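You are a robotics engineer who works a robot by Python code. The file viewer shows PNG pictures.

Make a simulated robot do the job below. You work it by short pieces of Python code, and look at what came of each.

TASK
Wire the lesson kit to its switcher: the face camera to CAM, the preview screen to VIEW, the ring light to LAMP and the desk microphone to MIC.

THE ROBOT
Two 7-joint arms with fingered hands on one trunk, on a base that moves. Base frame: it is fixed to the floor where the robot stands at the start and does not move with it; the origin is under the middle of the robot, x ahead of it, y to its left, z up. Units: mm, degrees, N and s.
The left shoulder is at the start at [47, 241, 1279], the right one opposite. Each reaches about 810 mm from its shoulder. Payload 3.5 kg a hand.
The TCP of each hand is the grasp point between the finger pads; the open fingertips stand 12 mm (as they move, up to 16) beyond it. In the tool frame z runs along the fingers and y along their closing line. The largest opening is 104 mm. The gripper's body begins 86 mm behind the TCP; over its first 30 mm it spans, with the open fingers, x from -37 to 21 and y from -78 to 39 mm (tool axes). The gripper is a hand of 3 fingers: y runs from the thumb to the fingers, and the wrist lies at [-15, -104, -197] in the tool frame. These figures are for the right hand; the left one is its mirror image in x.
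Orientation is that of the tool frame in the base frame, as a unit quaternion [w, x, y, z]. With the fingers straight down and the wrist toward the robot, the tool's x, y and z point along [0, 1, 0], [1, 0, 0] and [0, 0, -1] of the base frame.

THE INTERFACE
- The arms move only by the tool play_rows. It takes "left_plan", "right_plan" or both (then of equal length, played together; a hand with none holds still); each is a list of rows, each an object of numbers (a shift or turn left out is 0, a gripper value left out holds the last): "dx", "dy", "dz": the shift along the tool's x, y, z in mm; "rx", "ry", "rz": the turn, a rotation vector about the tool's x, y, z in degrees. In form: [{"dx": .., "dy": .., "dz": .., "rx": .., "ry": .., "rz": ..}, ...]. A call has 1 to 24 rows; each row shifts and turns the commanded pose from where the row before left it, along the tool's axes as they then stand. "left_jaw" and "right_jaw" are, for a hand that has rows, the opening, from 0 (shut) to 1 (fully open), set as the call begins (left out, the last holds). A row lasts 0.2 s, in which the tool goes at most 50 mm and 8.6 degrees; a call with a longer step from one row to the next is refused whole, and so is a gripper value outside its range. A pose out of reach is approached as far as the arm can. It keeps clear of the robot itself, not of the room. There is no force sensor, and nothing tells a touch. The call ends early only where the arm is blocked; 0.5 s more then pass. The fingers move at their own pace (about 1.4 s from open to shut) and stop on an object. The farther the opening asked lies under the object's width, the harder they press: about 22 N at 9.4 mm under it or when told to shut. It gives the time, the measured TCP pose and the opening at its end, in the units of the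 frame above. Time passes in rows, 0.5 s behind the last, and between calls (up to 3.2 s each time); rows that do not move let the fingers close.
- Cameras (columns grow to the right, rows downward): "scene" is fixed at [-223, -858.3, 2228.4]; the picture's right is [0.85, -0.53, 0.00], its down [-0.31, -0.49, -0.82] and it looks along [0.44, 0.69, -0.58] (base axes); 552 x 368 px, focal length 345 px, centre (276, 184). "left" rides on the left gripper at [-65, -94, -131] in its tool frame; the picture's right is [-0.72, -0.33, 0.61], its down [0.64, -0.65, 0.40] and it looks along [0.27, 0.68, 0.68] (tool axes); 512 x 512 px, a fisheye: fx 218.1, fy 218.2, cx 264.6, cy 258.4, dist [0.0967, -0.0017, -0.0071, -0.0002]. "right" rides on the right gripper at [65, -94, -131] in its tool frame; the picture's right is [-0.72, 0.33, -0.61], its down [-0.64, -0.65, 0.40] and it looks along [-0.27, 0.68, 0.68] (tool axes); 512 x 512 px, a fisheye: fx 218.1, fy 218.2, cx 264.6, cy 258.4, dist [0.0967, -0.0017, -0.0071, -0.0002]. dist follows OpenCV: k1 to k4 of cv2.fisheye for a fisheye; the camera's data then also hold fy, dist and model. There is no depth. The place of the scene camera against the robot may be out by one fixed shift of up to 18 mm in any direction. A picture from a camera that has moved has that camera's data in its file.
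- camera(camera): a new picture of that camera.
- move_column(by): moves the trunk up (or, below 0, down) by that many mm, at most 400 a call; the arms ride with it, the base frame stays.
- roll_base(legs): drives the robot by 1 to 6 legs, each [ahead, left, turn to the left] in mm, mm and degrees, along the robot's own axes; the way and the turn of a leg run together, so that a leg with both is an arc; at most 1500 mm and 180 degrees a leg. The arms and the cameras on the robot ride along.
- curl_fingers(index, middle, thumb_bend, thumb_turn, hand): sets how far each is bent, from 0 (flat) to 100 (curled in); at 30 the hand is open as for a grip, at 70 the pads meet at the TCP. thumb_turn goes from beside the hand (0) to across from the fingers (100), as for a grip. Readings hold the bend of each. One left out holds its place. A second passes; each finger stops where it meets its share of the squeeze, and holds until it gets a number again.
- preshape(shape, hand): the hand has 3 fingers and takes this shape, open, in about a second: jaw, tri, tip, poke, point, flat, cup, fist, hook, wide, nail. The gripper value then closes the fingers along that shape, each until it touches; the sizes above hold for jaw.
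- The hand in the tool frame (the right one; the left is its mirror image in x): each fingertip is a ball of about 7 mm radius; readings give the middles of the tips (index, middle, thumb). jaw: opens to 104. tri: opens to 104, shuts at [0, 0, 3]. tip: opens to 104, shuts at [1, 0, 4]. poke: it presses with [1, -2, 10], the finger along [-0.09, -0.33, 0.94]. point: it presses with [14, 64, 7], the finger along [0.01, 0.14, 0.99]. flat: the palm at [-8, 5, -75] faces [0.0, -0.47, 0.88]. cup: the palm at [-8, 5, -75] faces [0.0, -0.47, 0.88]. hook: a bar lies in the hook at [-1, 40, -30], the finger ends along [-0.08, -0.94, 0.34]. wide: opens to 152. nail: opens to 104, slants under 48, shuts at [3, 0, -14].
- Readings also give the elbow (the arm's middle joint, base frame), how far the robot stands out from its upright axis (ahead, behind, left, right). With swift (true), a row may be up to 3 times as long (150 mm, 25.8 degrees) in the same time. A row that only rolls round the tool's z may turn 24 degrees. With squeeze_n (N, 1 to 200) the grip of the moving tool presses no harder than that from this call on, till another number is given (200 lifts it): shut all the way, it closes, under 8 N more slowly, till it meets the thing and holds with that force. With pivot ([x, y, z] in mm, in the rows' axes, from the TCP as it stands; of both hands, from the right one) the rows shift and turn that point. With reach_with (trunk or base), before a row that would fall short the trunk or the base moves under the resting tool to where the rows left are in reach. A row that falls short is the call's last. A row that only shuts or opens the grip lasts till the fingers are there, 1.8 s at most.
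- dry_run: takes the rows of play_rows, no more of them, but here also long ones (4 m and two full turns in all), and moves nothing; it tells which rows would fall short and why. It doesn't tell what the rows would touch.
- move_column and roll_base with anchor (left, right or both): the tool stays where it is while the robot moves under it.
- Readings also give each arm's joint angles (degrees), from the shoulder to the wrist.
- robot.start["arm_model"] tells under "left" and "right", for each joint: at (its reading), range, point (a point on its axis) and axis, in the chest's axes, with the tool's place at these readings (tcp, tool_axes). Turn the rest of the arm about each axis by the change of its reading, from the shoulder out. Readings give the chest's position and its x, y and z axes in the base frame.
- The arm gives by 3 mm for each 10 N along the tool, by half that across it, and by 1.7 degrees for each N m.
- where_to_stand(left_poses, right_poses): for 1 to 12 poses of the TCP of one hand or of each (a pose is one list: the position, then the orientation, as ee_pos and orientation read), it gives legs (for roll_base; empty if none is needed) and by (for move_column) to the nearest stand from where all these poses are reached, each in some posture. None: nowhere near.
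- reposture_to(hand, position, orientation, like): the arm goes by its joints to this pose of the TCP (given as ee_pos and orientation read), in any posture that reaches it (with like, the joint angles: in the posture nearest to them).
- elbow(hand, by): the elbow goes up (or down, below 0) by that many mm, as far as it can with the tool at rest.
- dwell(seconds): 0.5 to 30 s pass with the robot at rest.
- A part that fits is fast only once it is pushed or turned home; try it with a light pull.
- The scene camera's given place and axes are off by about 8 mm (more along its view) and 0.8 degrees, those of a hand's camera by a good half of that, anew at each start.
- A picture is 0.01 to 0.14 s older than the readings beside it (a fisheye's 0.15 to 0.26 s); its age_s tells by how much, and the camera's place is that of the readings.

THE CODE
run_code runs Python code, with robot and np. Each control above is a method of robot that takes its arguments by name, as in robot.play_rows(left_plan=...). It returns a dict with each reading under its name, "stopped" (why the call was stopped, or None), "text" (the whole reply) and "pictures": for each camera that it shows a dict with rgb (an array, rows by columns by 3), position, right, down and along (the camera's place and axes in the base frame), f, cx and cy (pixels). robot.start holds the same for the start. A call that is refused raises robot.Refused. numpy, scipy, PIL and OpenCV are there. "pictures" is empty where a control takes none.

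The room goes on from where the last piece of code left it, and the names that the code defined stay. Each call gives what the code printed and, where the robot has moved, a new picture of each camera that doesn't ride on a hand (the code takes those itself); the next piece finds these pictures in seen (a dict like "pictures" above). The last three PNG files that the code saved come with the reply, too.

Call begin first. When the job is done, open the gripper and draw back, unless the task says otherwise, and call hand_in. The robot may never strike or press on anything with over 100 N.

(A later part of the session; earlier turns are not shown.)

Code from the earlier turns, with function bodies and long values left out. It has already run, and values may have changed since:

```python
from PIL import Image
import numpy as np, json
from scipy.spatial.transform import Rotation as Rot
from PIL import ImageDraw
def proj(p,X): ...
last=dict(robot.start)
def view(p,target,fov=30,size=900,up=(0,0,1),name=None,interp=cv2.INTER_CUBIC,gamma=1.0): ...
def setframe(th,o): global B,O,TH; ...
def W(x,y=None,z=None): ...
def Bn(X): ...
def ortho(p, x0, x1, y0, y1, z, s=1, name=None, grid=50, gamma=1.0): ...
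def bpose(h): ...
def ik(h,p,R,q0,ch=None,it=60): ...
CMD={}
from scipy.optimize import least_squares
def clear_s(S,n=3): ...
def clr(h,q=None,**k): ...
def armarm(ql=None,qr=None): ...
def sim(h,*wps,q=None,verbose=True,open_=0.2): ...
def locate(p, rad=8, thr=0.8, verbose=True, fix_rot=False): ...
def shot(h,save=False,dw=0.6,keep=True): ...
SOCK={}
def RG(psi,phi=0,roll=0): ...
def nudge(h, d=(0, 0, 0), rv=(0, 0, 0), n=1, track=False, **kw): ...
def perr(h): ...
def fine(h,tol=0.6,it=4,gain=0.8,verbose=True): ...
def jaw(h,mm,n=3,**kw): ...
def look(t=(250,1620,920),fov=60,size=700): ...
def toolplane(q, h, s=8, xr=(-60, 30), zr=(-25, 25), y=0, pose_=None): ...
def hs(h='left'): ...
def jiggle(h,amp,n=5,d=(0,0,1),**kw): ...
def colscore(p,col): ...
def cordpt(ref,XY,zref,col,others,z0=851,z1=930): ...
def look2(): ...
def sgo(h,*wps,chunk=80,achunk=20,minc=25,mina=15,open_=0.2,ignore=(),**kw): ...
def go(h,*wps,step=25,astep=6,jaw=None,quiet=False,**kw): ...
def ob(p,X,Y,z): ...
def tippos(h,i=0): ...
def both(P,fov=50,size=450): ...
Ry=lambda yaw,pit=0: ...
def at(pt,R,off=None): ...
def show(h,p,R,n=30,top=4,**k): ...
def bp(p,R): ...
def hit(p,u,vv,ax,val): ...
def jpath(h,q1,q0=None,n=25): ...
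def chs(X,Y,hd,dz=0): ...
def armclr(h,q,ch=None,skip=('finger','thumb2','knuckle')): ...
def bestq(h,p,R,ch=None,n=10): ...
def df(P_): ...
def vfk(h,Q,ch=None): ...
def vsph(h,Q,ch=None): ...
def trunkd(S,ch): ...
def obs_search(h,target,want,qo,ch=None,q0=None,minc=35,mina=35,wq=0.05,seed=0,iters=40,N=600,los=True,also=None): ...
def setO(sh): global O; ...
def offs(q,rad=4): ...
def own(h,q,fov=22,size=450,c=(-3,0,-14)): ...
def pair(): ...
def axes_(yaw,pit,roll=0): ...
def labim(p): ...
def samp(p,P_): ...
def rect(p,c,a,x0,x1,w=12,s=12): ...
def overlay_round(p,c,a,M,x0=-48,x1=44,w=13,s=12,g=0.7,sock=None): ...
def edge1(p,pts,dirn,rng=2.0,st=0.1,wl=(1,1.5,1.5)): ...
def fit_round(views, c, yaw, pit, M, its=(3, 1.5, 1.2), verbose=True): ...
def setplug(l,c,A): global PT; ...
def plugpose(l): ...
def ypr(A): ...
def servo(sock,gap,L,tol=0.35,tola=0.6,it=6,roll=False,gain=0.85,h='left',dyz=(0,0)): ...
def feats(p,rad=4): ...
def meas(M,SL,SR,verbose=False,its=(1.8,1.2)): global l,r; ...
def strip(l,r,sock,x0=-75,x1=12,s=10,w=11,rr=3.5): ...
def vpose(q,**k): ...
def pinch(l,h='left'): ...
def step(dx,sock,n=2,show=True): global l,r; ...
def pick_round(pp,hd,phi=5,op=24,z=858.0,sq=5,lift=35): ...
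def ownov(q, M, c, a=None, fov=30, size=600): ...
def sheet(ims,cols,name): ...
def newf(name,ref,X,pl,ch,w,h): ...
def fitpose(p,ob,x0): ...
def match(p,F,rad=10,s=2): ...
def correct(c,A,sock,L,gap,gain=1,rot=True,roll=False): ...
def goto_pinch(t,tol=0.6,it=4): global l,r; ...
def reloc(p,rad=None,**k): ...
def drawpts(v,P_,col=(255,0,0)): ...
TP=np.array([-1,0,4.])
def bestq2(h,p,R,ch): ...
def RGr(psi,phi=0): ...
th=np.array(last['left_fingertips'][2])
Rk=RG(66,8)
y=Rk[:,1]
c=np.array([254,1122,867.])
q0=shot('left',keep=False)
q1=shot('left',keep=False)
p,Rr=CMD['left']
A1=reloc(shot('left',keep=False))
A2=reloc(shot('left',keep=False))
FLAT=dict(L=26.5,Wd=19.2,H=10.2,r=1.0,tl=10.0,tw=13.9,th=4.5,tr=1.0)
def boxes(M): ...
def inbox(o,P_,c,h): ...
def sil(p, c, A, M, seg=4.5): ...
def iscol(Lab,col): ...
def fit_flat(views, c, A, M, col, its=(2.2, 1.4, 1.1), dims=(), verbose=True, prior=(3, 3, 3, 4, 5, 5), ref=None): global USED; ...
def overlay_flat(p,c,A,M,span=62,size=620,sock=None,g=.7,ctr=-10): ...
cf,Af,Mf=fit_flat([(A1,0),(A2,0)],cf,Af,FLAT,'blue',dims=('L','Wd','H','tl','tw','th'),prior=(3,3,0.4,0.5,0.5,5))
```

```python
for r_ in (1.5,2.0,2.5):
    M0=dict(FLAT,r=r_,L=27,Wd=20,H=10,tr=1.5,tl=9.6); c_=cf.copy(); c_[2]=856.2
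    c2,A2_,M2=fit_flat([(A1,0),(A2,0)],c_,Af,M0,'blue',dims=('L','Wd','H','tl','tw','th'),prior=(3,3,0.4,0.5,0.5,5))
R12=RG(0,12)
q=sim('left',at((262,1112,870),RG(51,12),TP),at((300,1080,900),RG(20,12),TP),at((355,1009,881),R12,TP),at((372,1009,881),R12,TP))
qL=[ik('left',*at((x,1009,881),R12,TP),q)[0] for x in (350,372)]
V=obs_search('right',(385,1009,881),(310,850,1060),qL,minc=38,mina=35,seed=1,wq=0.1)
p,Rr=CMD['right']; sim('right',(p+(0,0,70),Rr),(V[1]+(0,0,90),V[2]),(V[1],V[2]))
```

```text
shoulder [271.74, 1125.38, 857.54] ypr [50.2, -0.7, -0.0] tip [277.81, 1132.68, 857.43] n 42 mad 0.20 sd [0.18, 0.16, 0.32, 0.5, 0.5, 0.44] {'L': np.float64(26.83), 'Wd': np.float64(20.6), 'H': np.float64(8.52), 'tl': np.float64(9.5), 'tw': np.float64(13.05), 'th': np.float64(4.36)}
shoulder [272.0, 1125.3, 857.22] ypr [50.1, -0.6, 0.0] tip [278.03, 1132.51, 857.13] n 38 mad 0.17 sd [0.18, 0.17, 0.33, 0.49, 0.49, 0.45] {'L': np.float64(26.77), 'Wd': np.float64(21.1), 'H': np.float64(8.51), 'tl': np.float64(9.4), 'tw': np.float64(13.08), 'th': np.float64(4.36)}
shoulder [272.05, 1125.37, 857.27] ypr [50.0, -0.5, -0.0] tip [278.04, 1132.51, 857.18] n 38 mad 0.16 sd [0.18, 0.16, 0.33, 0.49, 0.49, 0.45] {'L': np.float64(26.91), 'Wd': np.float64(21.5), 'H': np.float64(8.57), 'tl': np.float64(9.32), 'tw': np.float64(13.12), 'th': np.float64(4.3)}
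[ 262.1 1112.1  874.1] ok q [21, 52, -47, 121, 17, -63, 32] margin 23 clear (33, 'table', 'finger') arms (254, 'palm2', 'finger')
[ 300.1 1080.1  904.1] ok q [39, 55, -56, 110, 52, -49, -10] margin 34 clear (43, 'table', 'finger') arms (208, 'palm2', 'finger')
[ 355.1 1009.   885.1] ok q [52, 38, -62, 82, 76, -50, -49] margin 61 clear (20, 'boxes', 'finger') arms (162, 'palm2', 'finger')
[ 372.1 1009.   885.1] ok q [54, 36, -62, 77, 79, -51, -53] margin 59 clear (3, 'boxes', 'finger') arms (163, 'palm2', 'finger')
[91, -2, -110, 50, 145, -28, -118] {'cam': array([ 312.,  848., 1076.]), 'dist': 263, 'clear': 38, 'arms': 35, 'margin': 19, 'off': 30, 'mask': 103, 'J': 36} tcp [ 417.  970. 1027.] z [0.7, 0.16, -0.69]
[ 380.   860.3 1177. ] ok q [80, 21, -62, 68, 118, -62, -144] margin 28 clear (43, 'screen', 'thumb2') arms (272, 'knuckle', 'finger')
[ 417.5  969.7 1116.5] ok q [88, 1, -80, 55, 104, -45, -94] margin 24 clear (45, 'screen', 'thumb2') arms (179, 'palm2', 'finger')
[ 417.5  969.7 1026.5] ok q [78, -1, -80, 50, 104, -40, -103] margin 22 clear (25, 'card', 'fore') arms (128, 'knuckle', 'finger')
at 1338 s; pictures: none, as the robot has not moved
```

```python
FLAT=dict(L=26.8,Wd=20.3,H=9.0,r=1.5,tl=9.5,tw=13.3,th=4.4,tr=1.5)
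VV=(V[1]+(0,0,12),V[2])
sgo('right',(p+(0,0,70),Rr),(VV[0]+(0,0,90),VV[1]),VV,chunk=50,achunk=15,minc=22)
def pick_flat(sh,hd,phi=12,zs=851,back=18.5,op=32,off=(0.5,-0.5,0)):
    Rk=RG(hd,phi); pp=np.array([sh[0],sh[1],zs+6.8])-axes_(hd,0)[:,0]*back-np.array(off)
    jaw('left',op,3,squeeze_n=15); sgo('left',at(pp+(0,0,30),Rk,TP),minc=12,ignore=('table',)); go('left',at(pp+(0,0,10),Rk,TP),step=8,quiet=True)
    q=reloc(shot('left',keep=False)); v=vpose(q); e=(pp+off)-(v[0]+v[1]@TP); print('hover',e,q['nf'])
    if q['nf']>=2: pp=pp+np.r_[e[:2],0]
    go('left',at(pp,Rk,TP),step=3,quiet=True); q=reloc(shot('left',keep=False)); v=vpose(q); print('down',v[0]+v[1]@TP,bpose('left')[0]-CMD['left'][0],last['left_fingertips'])
    return q,pp,Rk
q1,pp,Rk=pick_flat(cf,50.5)
sheet([own('left',q1,30,700,c=(0,0,0)),overlay_flat(q1,cf-(0,0,1.3),Af,FLAT,size=880)],2,'a.png')
```

```text
right at [ 418.1  969.2 1039.9] err [ 0.6 -0.5  1.4] w 0.0 q [80, 0, -81, 52, 103, -41, -101] min clear (36, 'card', 'cam')
left at [ 259.2 1111.8  895. ] err [-0.3  0.1  3.1] w 32.3 q [22, 54, -46, 125, 20, -66, 32] min clear (66, 'boxes', 'finger')
hover [  0.7   0.2 -12.7] 6
down [ 259.6 1111.3  859.9] [-0.4  0.5  1.1] [[-1.3, 23.4, 3.6], [8.9, -3.4, -47.2], [0.6, -24.1, 3.2]]
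at 1352 s; pictures: scene, a.png
```

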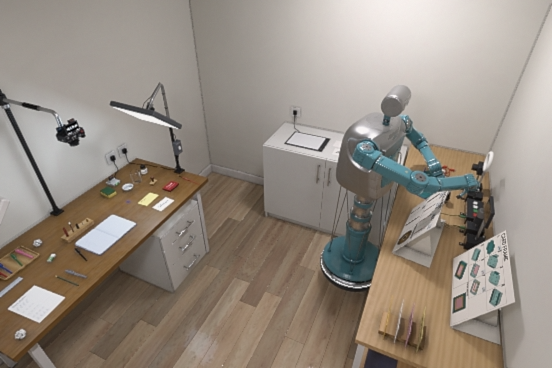

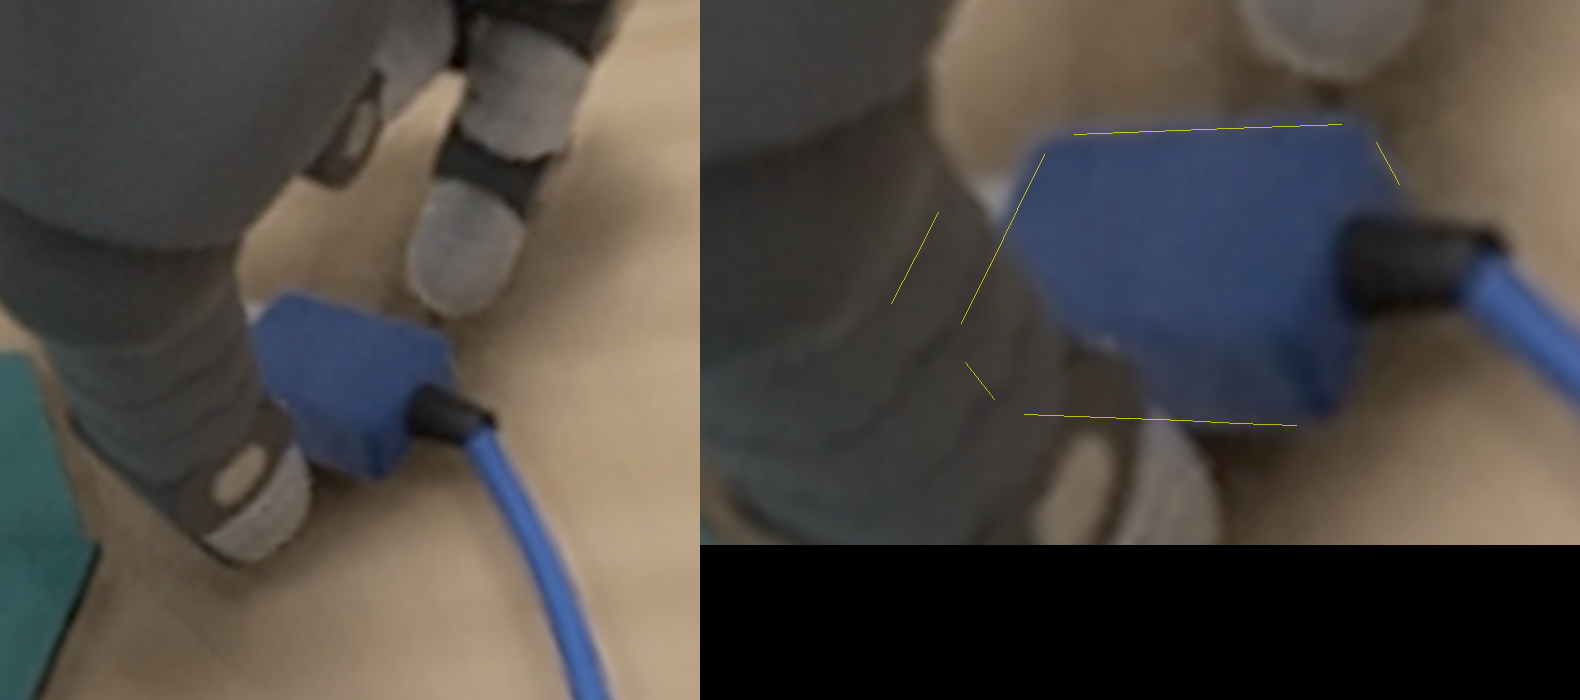

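```python
def settle(h='left',n=4,dz=1.0):
    zs=[vpose(reloc(shot(h,keep=False,dw=0)))[0][2]]
    for k in range(n):
        nudge(h,(0,0,-dz),track=True); q=reloc(shot(h,keep=False,dw=0.5)); v=vpose(q); zs.append(v[0][2]); zz=(v[0]+v[1]@TP)[2]
        print(round(zz,2),last[h+'_fingertips'][0],end='; ')
        if zz<858.1 or (k>=1 and zs[-3]-zs[-1]<0.7): break
    return q
q1=settle(); jaw('left',0,8,squeeze_n=15); hs('left'); q2=reloc(shot('left',keep=False))
nudge('left',(0,0,25),n=4,track=True); q3=reloc(shot('left',keep=False)); hs('left')
sheet([own('left',q,25,580,c=(0,0,0)) for q in (q1,q2,q3)],3,'a.png')
```

```text
859.63 [0.0, 23.3, 4.5]; 859.49 [0.0, 23.3, 4.5];   z [ 260.2 1112.1  861.9] w 16.2 [[-0.4, 13.8, 3.8], [7.3, -3.8, -55.3], [0.2, -16.0, 1.8]] [64.0, 99.0, 63.0, 100.0]
  z [ 259.5 1111.9  885.3] w 16.2 [[-1.0, 14.0, 3.4], [7.7, -1.8, -58.4], [0.0, -15.7, 3.4]] [64.0, 100.0, 63.0, 100.0]
at 1359 s; pictures: scene, a.png
```

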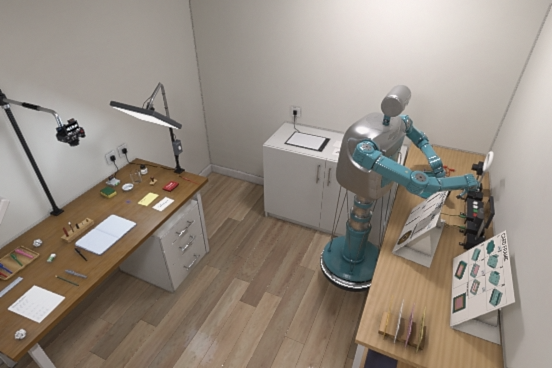

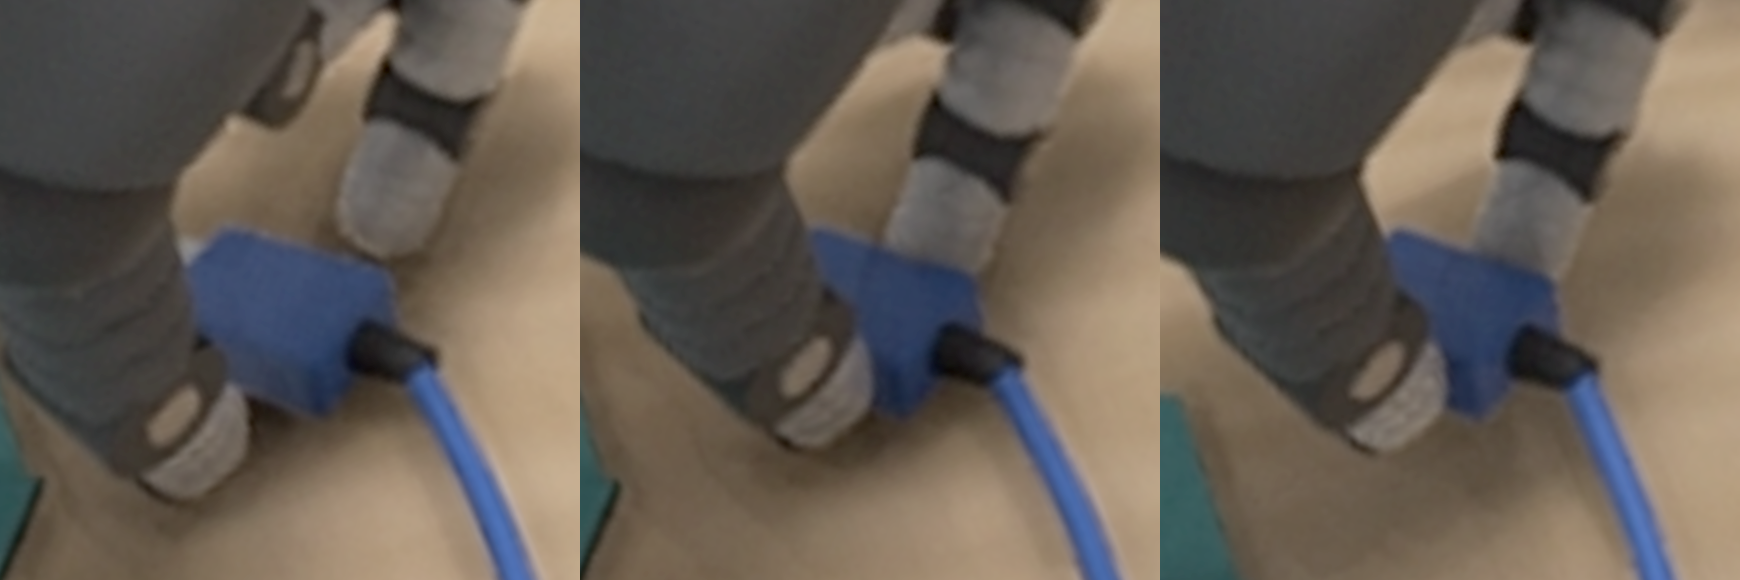

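```python
c_=cf.copy(); c_[2]=856.0
c2,A2_,_=fit_flat([(q2,None)],c_,axes_(50.5,0),FLAT,'blue',prior=(2,2,0.5,1,1,3)); setplug(q2,c2,A2_); print(PT[0],np.round(PT[1],2).tolist())
def toolfor(c,A):
    R=A@PT[1].T; return np.array(c)-R@PT[0],R
S_=SOCK['VIEW']; I3=np.eye(3)
sgo('left',toolfor((310,1070,900),axes_(20,0)),toolfor(S_+(-22,0,0),I3),minc=10,step=15,astep=5,ignore=('table',))
l,r=pair(); feats(l); feats(r); c,A,_=plugpose(l); print(c,ypr(A))
c1,A1_,_=fit_flat([(l,None),(r,1)],c,A,FLAT,'blue')
sheet([overlay_flat(p,c1,A1_,FLAT,size=880,sock=S_,ctr=-5,span=72) for p in (l,r)],2,'a.png')
```

```text
shoulder [272.35, 1124.11, 856.05] ypr [50.3, 0.0, -0.0] tip [278.42, 1131.42, 856.06] n 6 mad 0.08 sd [0.63, 0.27, 0.48, 0.97, 0.98, 1.27] {}
[15.9  1.3 11.1] [[0.98, -0.0, 0.21], [-0.0, -1.0, 0.0], [0.21, -0.0, -0.98]]
left at [ 350.9 1011.5  891.9] err [0.  0.9 3.4] w 15.9 q [51, 39, -60, 85, 75, -52, -47] min clear (26, 'boxes', 'finger')
   tLAMP [0.03, 0.11] 0.92;   tCAM [0.11, -0.0] 0.96;   sLAMP [0.05, 0.11] 0.9;   sCAM [0.03, -0.02] 0.81;   b1 [-0.15, -0.16] 0.97;   b2 [0.03, -0.08] 0.99;   corner [-0.15, 0.02] 0.88;[ 1.3 -0.7 -0.8  0.   0.  -0. ]
   tMIC [-0.16, 0.14] 0.77;   tOUTm [-0.07, 0.08] 0.92;   b1 [-0.09, 0.19] 0.96;   b2 [-0.06, 0.18] 0.98;   b3 [0.09, -0.25] 0.99;   b4 [0.1, -0.23] 0.99;[ 2.2 -3.2  1.7  0.1 -0.   0.1]
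[ 368.8 1009.4  884.7] [ 0.1 -0.1 -0. ]
shoulder [368.73, 1009.57, 884.25] ypr [-1.1, -0.8, -2.3] tip [378.22, 1009.39, 884.12] n 11 mad 0.11 sd [0.12, 0.15, 0.34, 3.76, 1.01, 0.79] {}
at 1364 s; pictures: scene, a.png
```

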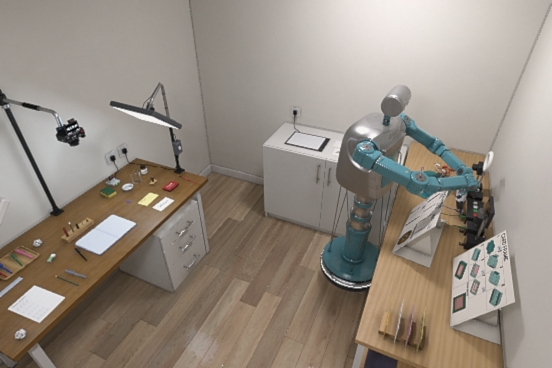

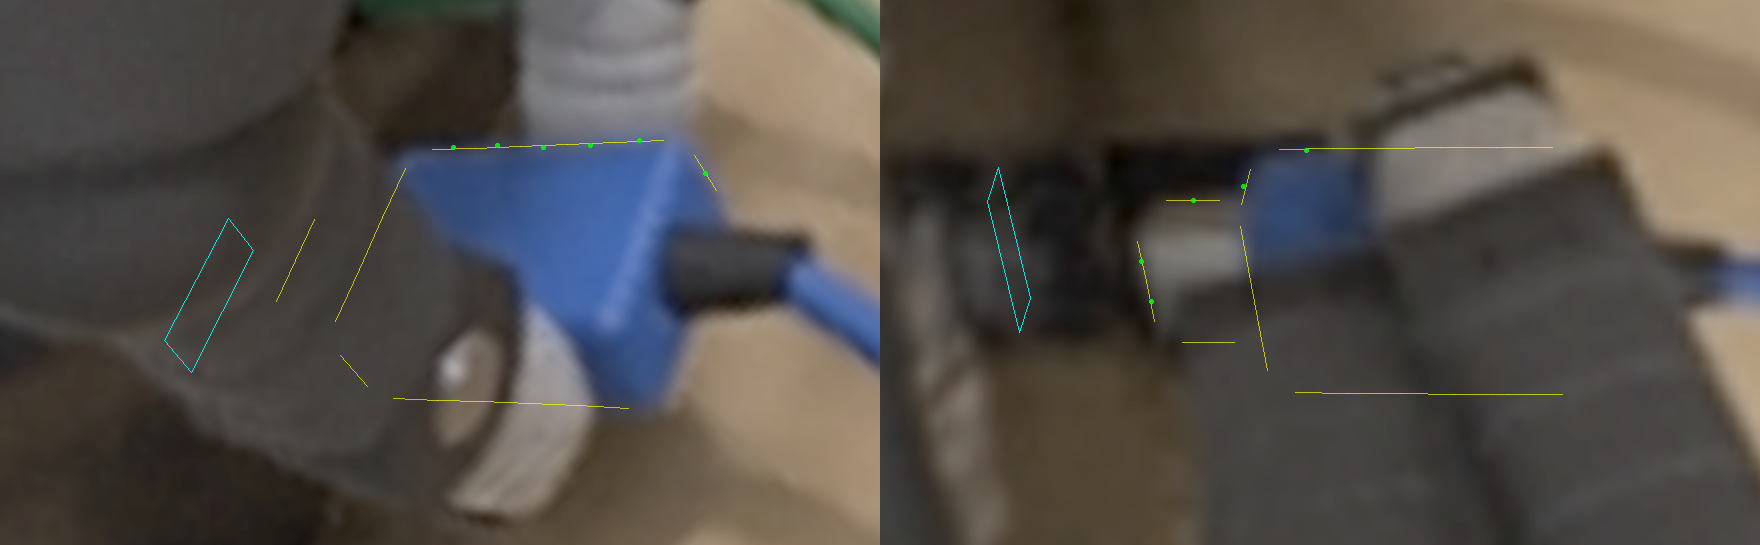

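```python
def measf(col,prior=(1,0.7,0.7,0.8,1.2,1.2),set_=True,tmin=1):
    global l,r
    l,r=pair(); c,A,_=plugpose(l); print('pred',np.round(c,2).tolist(),np.round(ypr(A),1).tolist(),l['nf'],r['nf'])
    c1,A1,_=fit_flat([(l,None),(r,tmin)],c,A,FLAT,col,its=(1.5,1.1),prior=prior)
    if set_: setplug(l,c1,A1)
    return c1,A1
c1,A1_,_=fit_flat([(l,None),(r,1)],c,A,FLAT,'blue',prior=(1,0.7,0.7,0.8,1.2,1.2)); setplug(l,c1,A1_)
l=servo(S_,3.5,9.5,tol=0.45,it=4,roll=True)
c1,A1_=measf('blue'); print(c1+A1_[:,0]*9.5-S_)
sheet([overlay_flat(p,c1,A1_,FLAT,size=880,sock=S_,ctr=-5,span=72) for p in (l,r)],2,'a.png')
```

```text
shoulder [368.7, 1009.58, 884.42] ypr [-0.7, -0.4, -0.1] tip [378.2, 1009.46, 884.35] n 11 mad 0.12 sd [0.11, 0.15, 0.18, 0.8, 0.79, 0.7] {}
  tip err [-9.14, 0.48, 3.28] ypr [-0.7, -0.4, -0.1]
  tip err [0.99, -0.76, -0.61] ypr [-0.2, -0.0, 0.2]
  tip err [0.7, -0.03, -0.18] ypr [-0.2, -0.0, 0.2]
pred [378.47, 1009.06, 880.8] [-0.1, -0.0, 0.2] 6 5
shoulder [378.89, 1008.56, 881.19] ypr [-2.7, 0.0, 0.1] tip [388.38, 1008.11, 881.19] n 10 mad 0.16 sd [0.15, 0.2, 0.22, 0.8, 0.91, 0.93] {}
[-2.4 -1.1  0.3]
at 1368 s; pictures: scene, a.png
```

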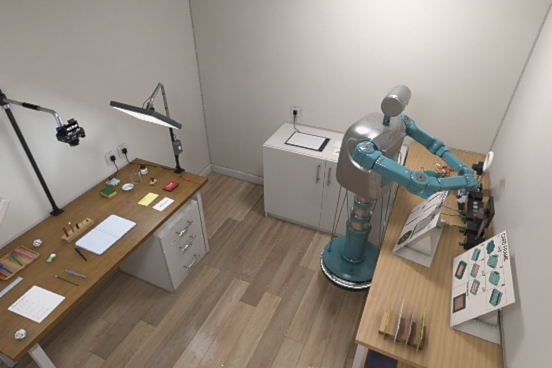

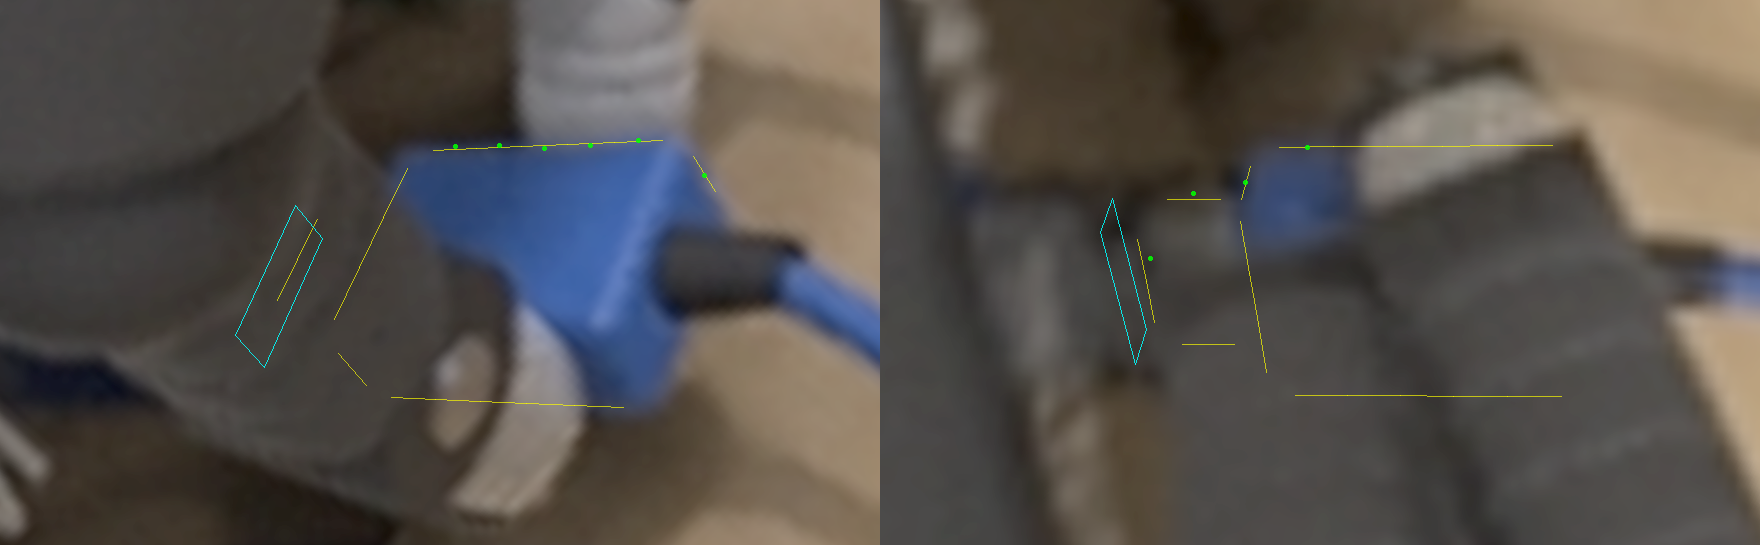

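```python
l_b=reloc(shot('left',keep=False,dw=2))
ims=[own('left',q,14,580,c=(-3,0,8)) for q in (q3,l,l_b)]
sheet(ims,3,'a.png')
for q in (q3,l,l_b):
    c,A,v=plugpose(q); c2,A2_,_=fit_flat([(q,None)],c,A,FLAT,'blue',its=(1.5,1.1),prior=(1,1,0.3,0.3,0.3,4),verbose=False); print(np.round(v[1].T@(c2-v[0]),2),np.round(np.degrees(Rot.from_matrix(A2_@A.T).as_rotvec()),2))
```

```text
[16.   1.1 11. ] [-0.   0.   2.3]
[16.3  1.9 11. ] [-0. -0. -1.]
[15.9  1.4 11. ] [ 0.  -0.   0.9]
at 1370 s; pictures: scene, a.png
```

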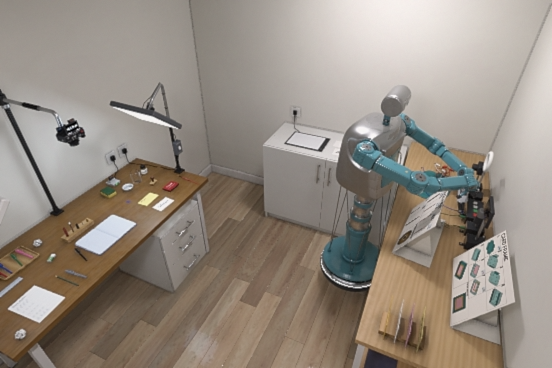

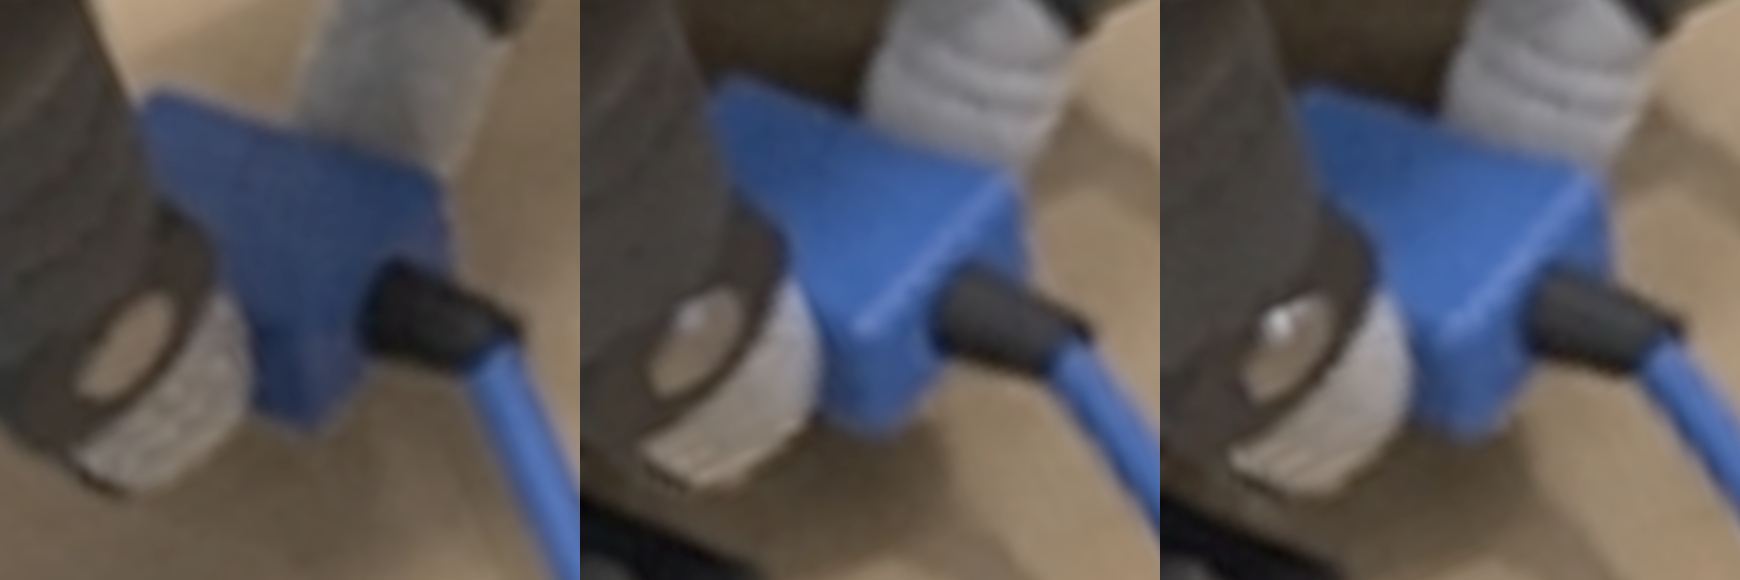

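```python
PT=(np.array([15.95,1.3,11.05]),np.array(RG(0,12)).T@axes_(-0.8,-0.2))
def stepf(dx,sock,dy=0,dz=0,show=True,n=2,L=9.5):
    global l,r
    nudge('left',(dx,dy,dz),n=n,track=True); l,r=pair(); c,A,v=plugpose(l); lag=v[0]-CMD['left'][0]
    print('tip',np.round(c+A[:,0]*L-sock,2).tolist(),'lag',np.round(lag,2).tolist(),last['left_width'],l['nf'])
    if show: ims.extend(strip(l,r,sock,x0=-58,x1=12,s=10,w=15))
    return lag[0]
ims=[]
stepf(1.5,S_,dy=0.2)
for k in range(3): stepf(1.8,S_)
sheet(ims,2,'a.png')
```

```text
tip [-1.61, 0.04, 0.13] lag [1.07, -0.19, 2.93] 15.9 6
tip [-0.29, -0.55, 0.13] lag [0.59, -0.77, 2.92] 15.9 6
tip [1.59, -0.35, 0.09] lag [0.68, -0.59, 2.91] 15.9 5
tip [2.24, -0.83, 0.28] lag [-0.48, -1.06, 3.08] 15.7 6
at 1375 s; pictures: scene, a.png
```

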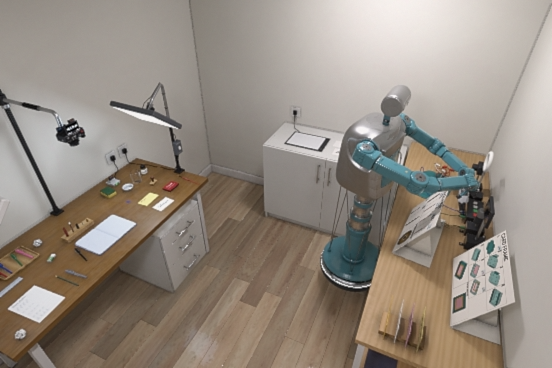

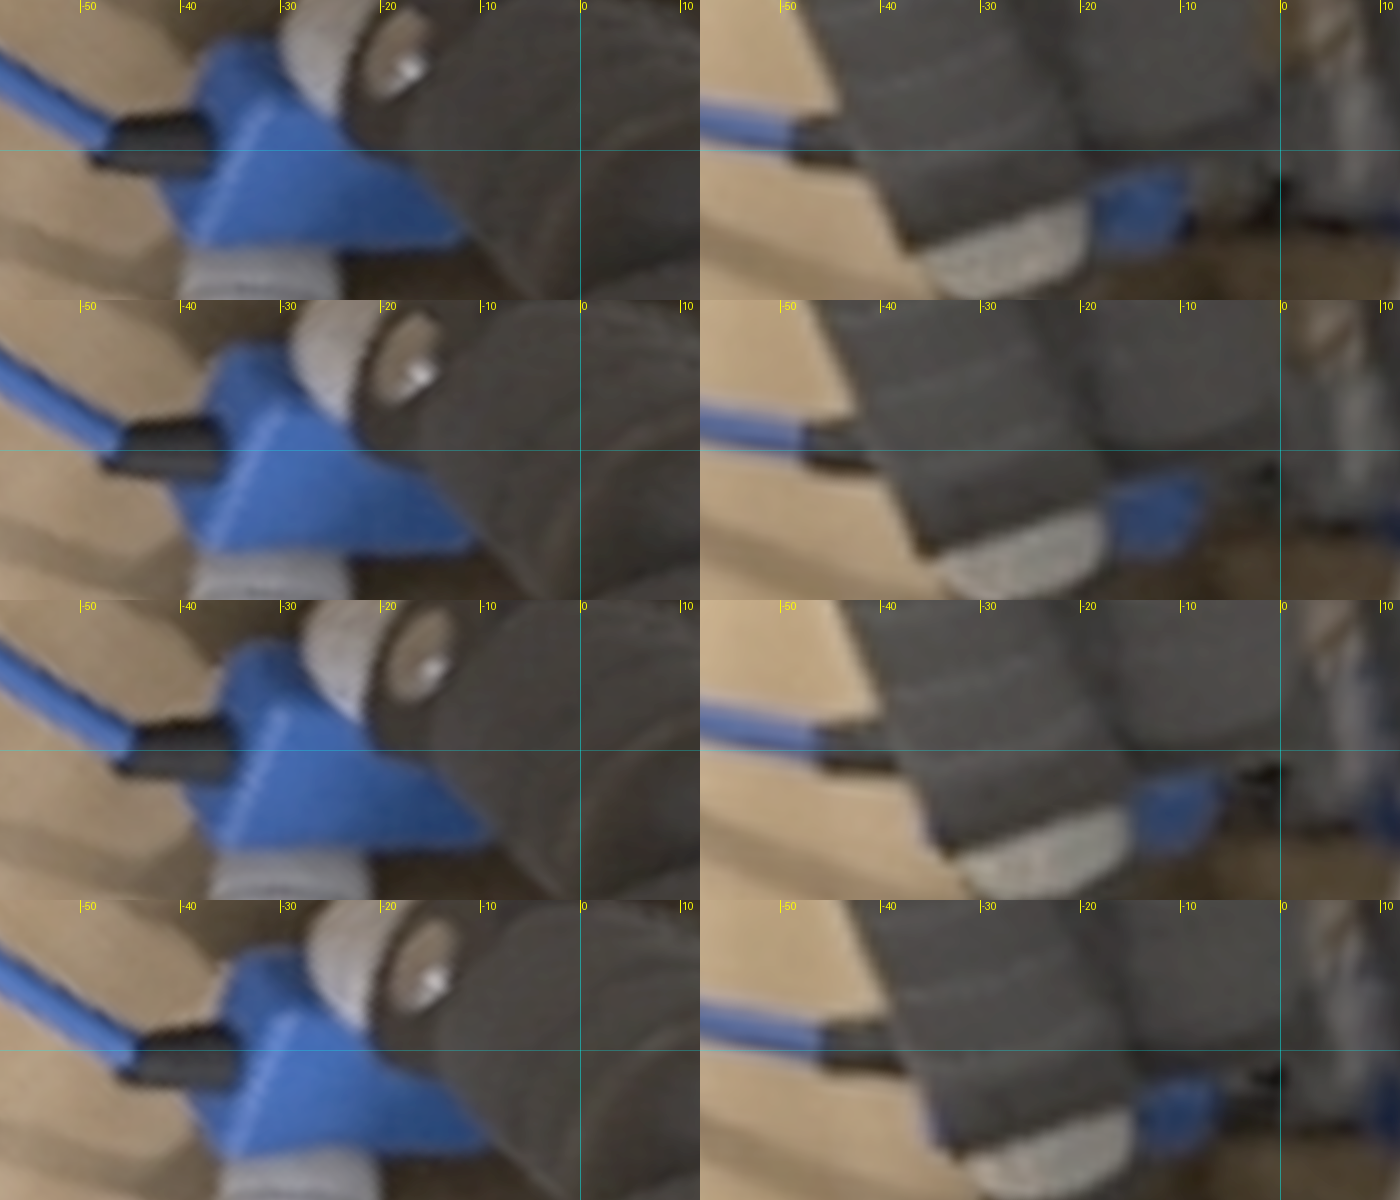

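```python
ims=[]
stepf(0.01,S_,dy=0.9)
for k in range(3):
    lag=stepf(1.5,S_)
    if lag<-3.5: break
sheet(ims,2,'a.png')
```

```text
tip [2.56, -0.58, 0.53] lag [-0.16, -1.68, 3.36] 15.7 5
tip [2.58, -0.59, 0.04] lag [-1.64, -1.69, 2.88] 15.7 6
tip [3.73, -0.2, 0.58] lag [-1.98, -1.29, 3.44] 15.4 5
tip [5.24, -0.49, 0.37] lag [-1.96, -1.56, 3.26] 15.4 5
at 1380 s; pictures: scene, a.png
```

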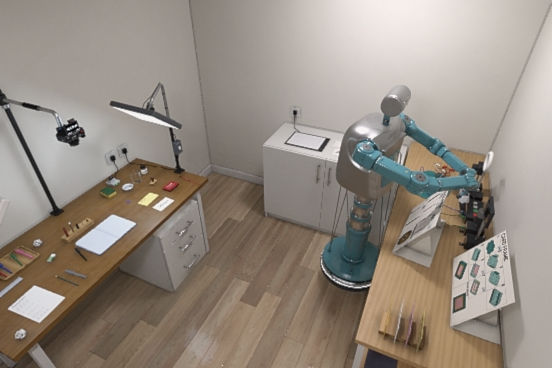

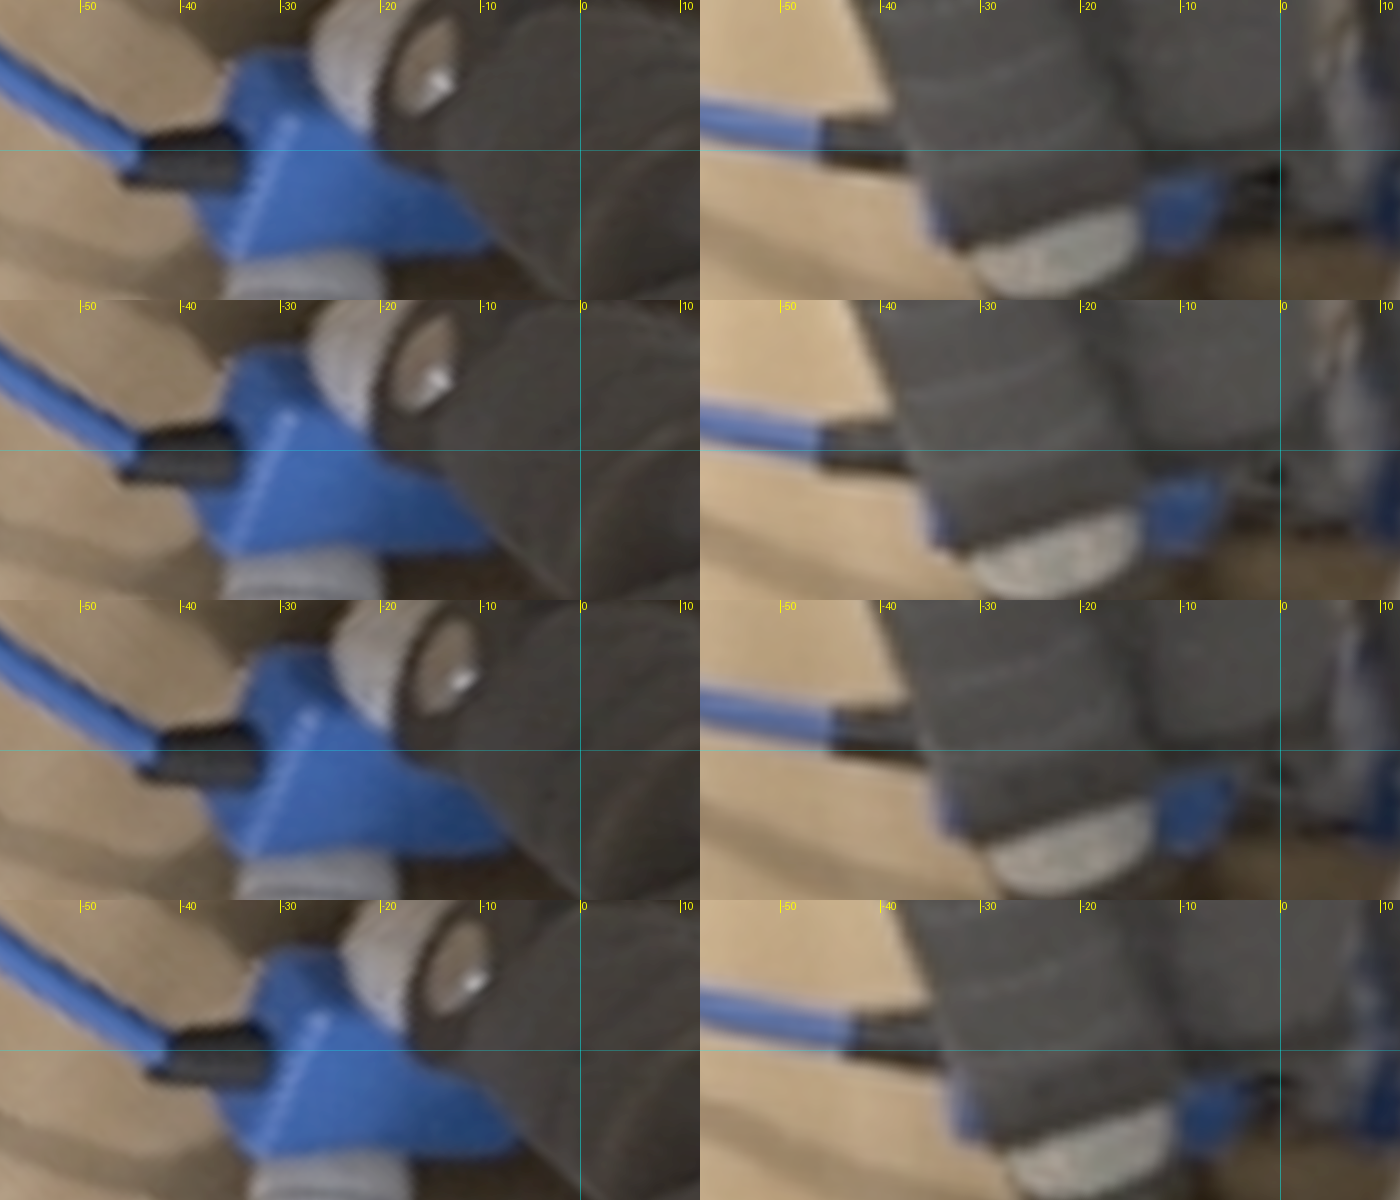

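```python
ims=[]
for k in range(8):
    lag=stepf(1.5,S_,dy=0.15,show=k%2==1)
    if lag<-4.8: break
ims+=strip(l,r,S_,x0=-58,x1=12,s=10,w=15); sheet(ims,2,'a.png')
```

```text
tip [5.65, -0.24, 1.12] lag [-3.04, -1.44, 4.04] 15.5 5
tip [6.32, -0.2, 0.09] lag [-3.87, -1.5, 3.04] 15.5 5
tip [7.49, -0.53, 0.5] lag [-4.18, -2.01, 3.51] 15.5 5
tip [9.52, -0.42, -0.31] lag [-3.67, -2.08, 2.65] 15.5 5
tip [11.05, -0.66, -0.29] lag [-3.63, -2.44, 2.65] 15.5 5
tip [11.42, -0.58, -0.78] lag [-4.76, -2.47, 2.18] 15.5 5
tip [12.91, -0.36, -0.66] lag [-4.79, -2.52, 2.26] 17.6 5
tip [13.47, -0.08, -0.67] lag [-5.71, -2.35, 2.33] 17.0 5
at 1390 s; pictures: scene, a.png
```

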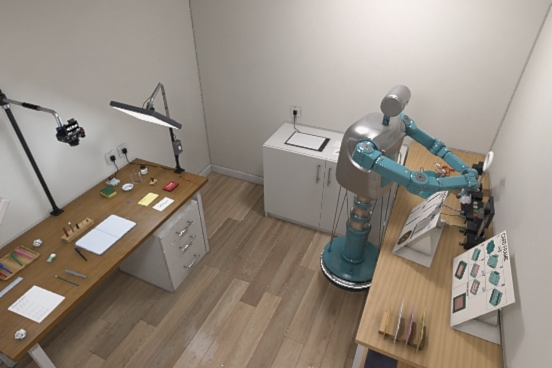

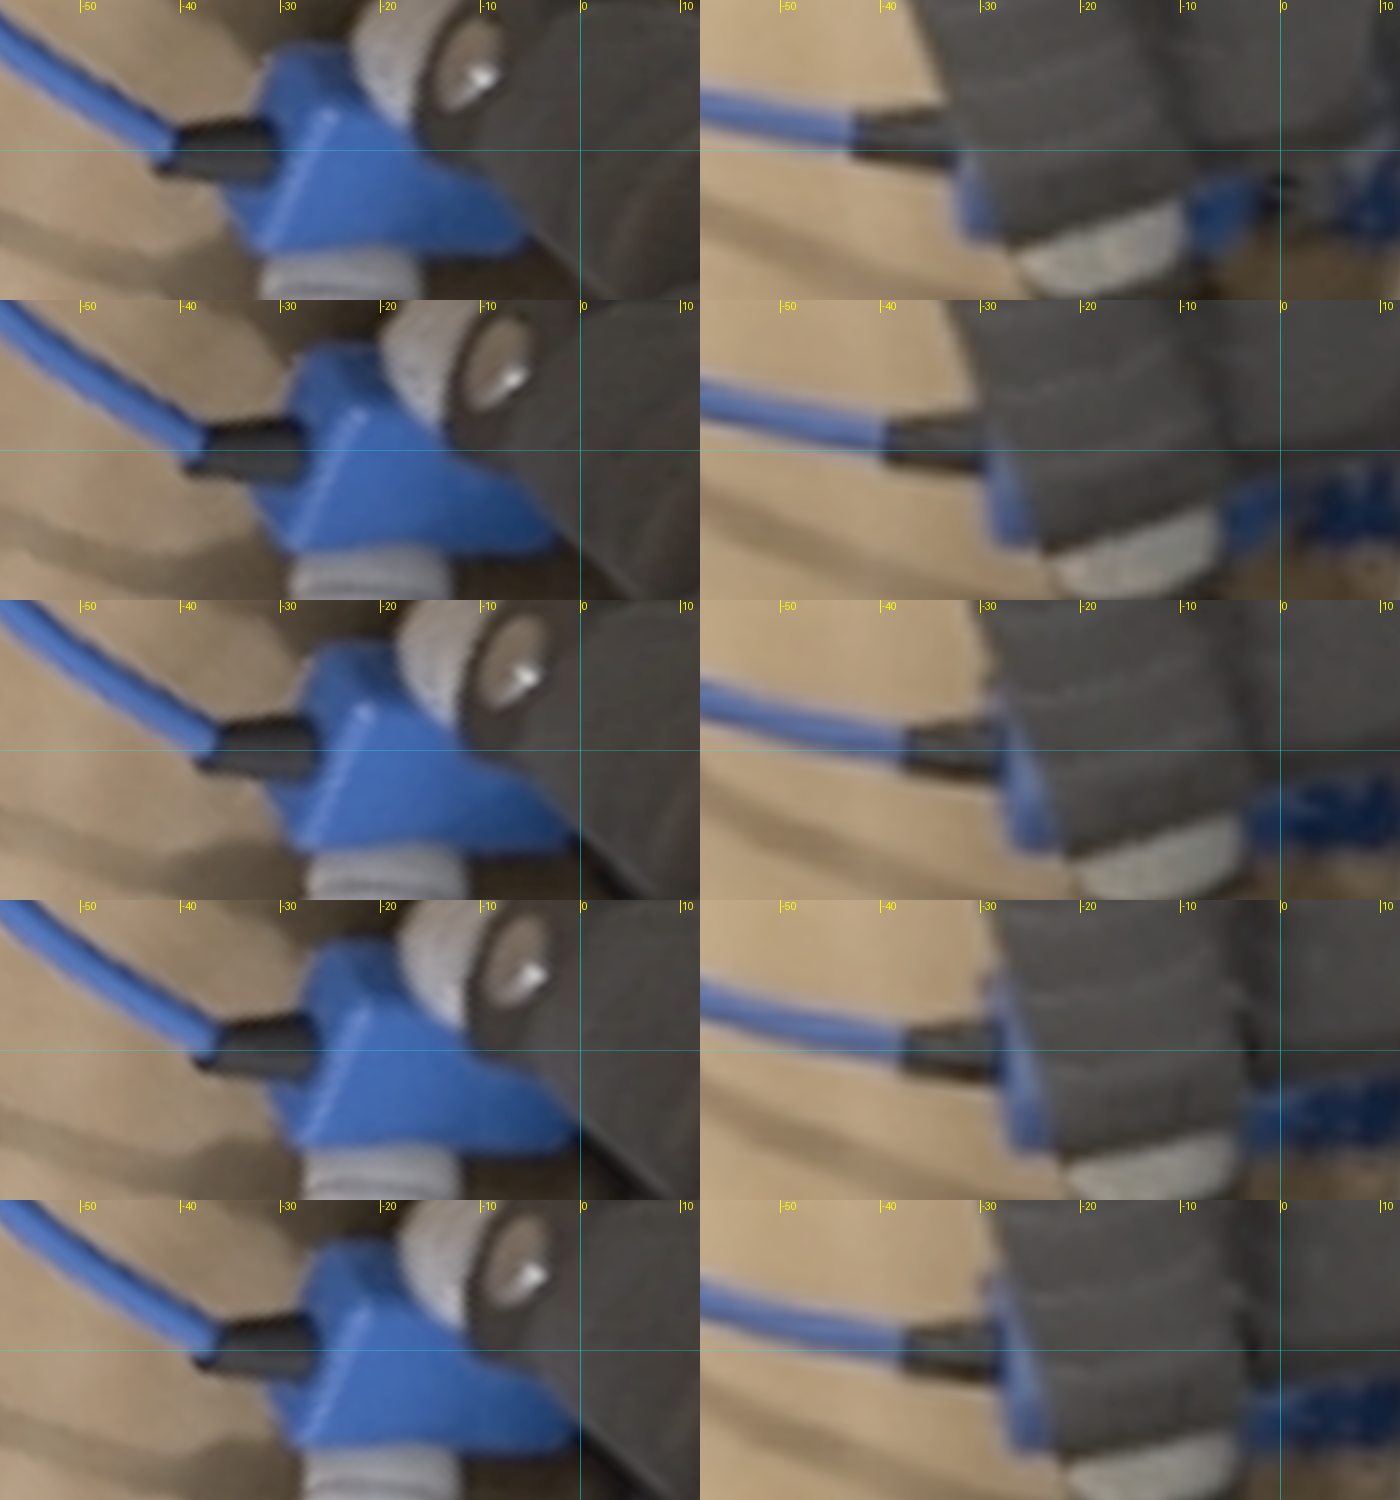

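```python
ims=[]
nudge('left',(-6,-1.5,0),n=2,track=True); jaw('left',28,4)
def pinch(l,h='left'):
    v=vpose(l); off=np.array([-3.6,-1.2,-14.2]) if last[h+'_shape']=='nail' else np.array([-0.6,-0.8,3.4]); return v[0]+v[1]@off
l,r=pair(); ims+=strip(l,r,S_,x0=-58,x1=12,s=10,w=15)
nudge('left',(-18,0,0),n=3,track=True); l=reloc(shot('left',keep=False)); goto_pinch(S_+(-35,0,0.3)); jaw('left',0,8,squeeze_n=8)
def step(dx,sock,n=2,show=True,dy=0,dz=0):
    global l,r
    nudge('left',(dx,dy,dz),n=n,track=True); l,r=pair(); v=vpose(l); print('pinch',np.round(pinch(l)-sock,2),'lag',np.round(v[0]-CMD['left'][0],2),last['left_width'],l['nf'])
    if show: ims.extend(strip(l,r,sock,x0=-58,x1=12,s=10,w=15))
    return v[0][0]-CMD['left'][0][0]
lag0=step(0.01,S_)
for k in range(6):
    lag=step(2,S_,show=False,dy=0.3)
    if lag-lag0<-6.5: break
ims+=strip(l,r,S_,x0=-58,x1=12,s=10,w=15); sheet(ims,2,'a.png')
```

```text
pinch err [-0.3 -0.5  0.2] 7
pinch [-35.5   0.6   0.9] lag [0.9 0.7 1.4] 0.1 7
pinch [-35.1   0.9   0.8] lag [-0.7  0.7  1.4] 0.1 7
pinch [-34.5   0.8   1.3] lag [-2.1  0.3  1.9] 0.1 7
pinch [-33.9   0.7   1. ] lag [-3.5 -0.1  1.6] 0.1 7
pinch [-33.4   0.8   1. ] lag [-5.  -0.3  1.6] 0.1 7
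pinch [-32.4   0.4   0.7] lag [-6.  -1.   1.3] 0.1 7
at 1406 s; pictures: scene, a.png
```

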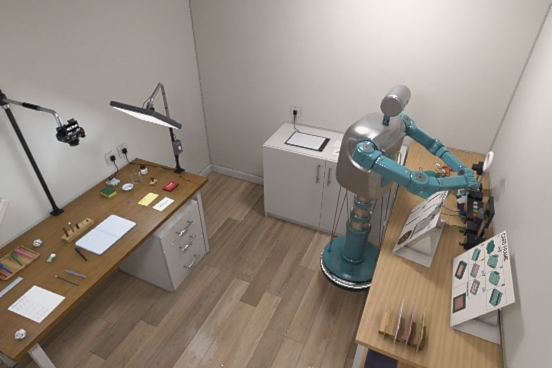

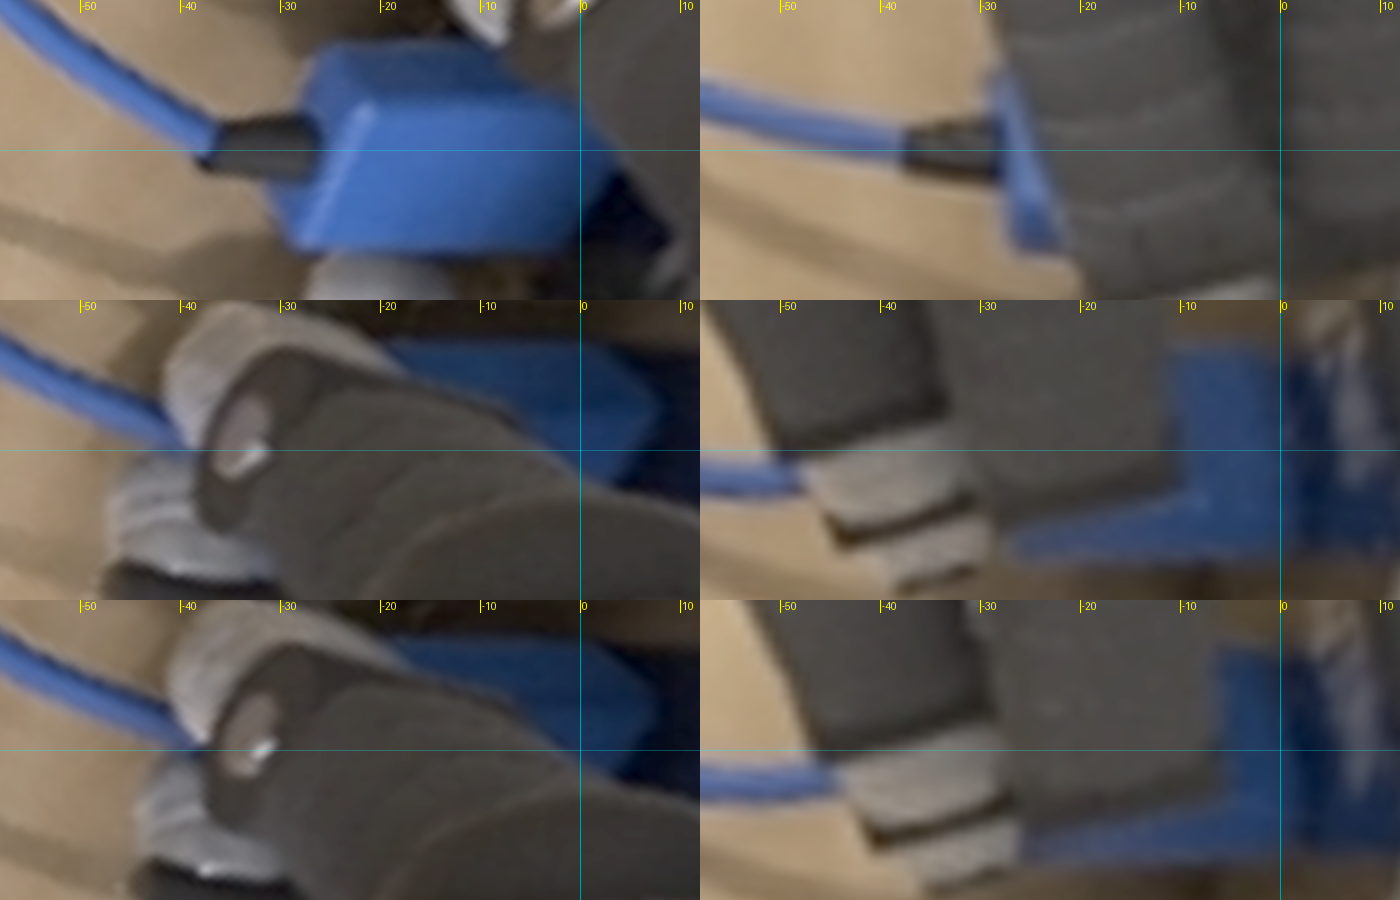

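```python
ims=[]; nudge('left',(-6.5,-1.3,0),n=2,track=True); step(-2.5,S_); jaw('left',24,4); step(-4,S_)
p,Rr=CMD['left']; go('left',(p+(-3,0,35),Rr),step=8); l,r=pair(); ims+=strip(l,r,S_,x0=-58,x1=12,s=10,w=15)
sgo('left',((260,1200,960),RG(10,10)),((200,1330,1000),RG(-5,10)),minc=15)
A1=reloc(shot('left',keep=False)); print(A1['nf'],A1['shift'])
sheet(ims,2,'a.png'); ortho(A1,0,420,880,1480,857,2,name='b.png')
```

```text
pinch [-35.3   0.3   1.2] lag [0.  0.2 1.8] 0.1 7
pinch [-39.3  -0.7   0.3] lag [ 0.  -0.8  0.9] 23.0 7
left at [ 345.9 1008.1  919.3] err [-2.4 -0.4  0.5] [0.1 0.  0. ] w 23.0
left at [ 199.4 1330.4 1003.2] err [-0.6  0.4  3.2] w 23.0 q [39, 108, -64, 113, 141, -47, -105] min clear (69, 'boxes', 'finger')
2 [-0.4 -1.8  1.2 -0.  -0.  -0. ]
at 1419 s; pictures: scene, a.png, b.png
```

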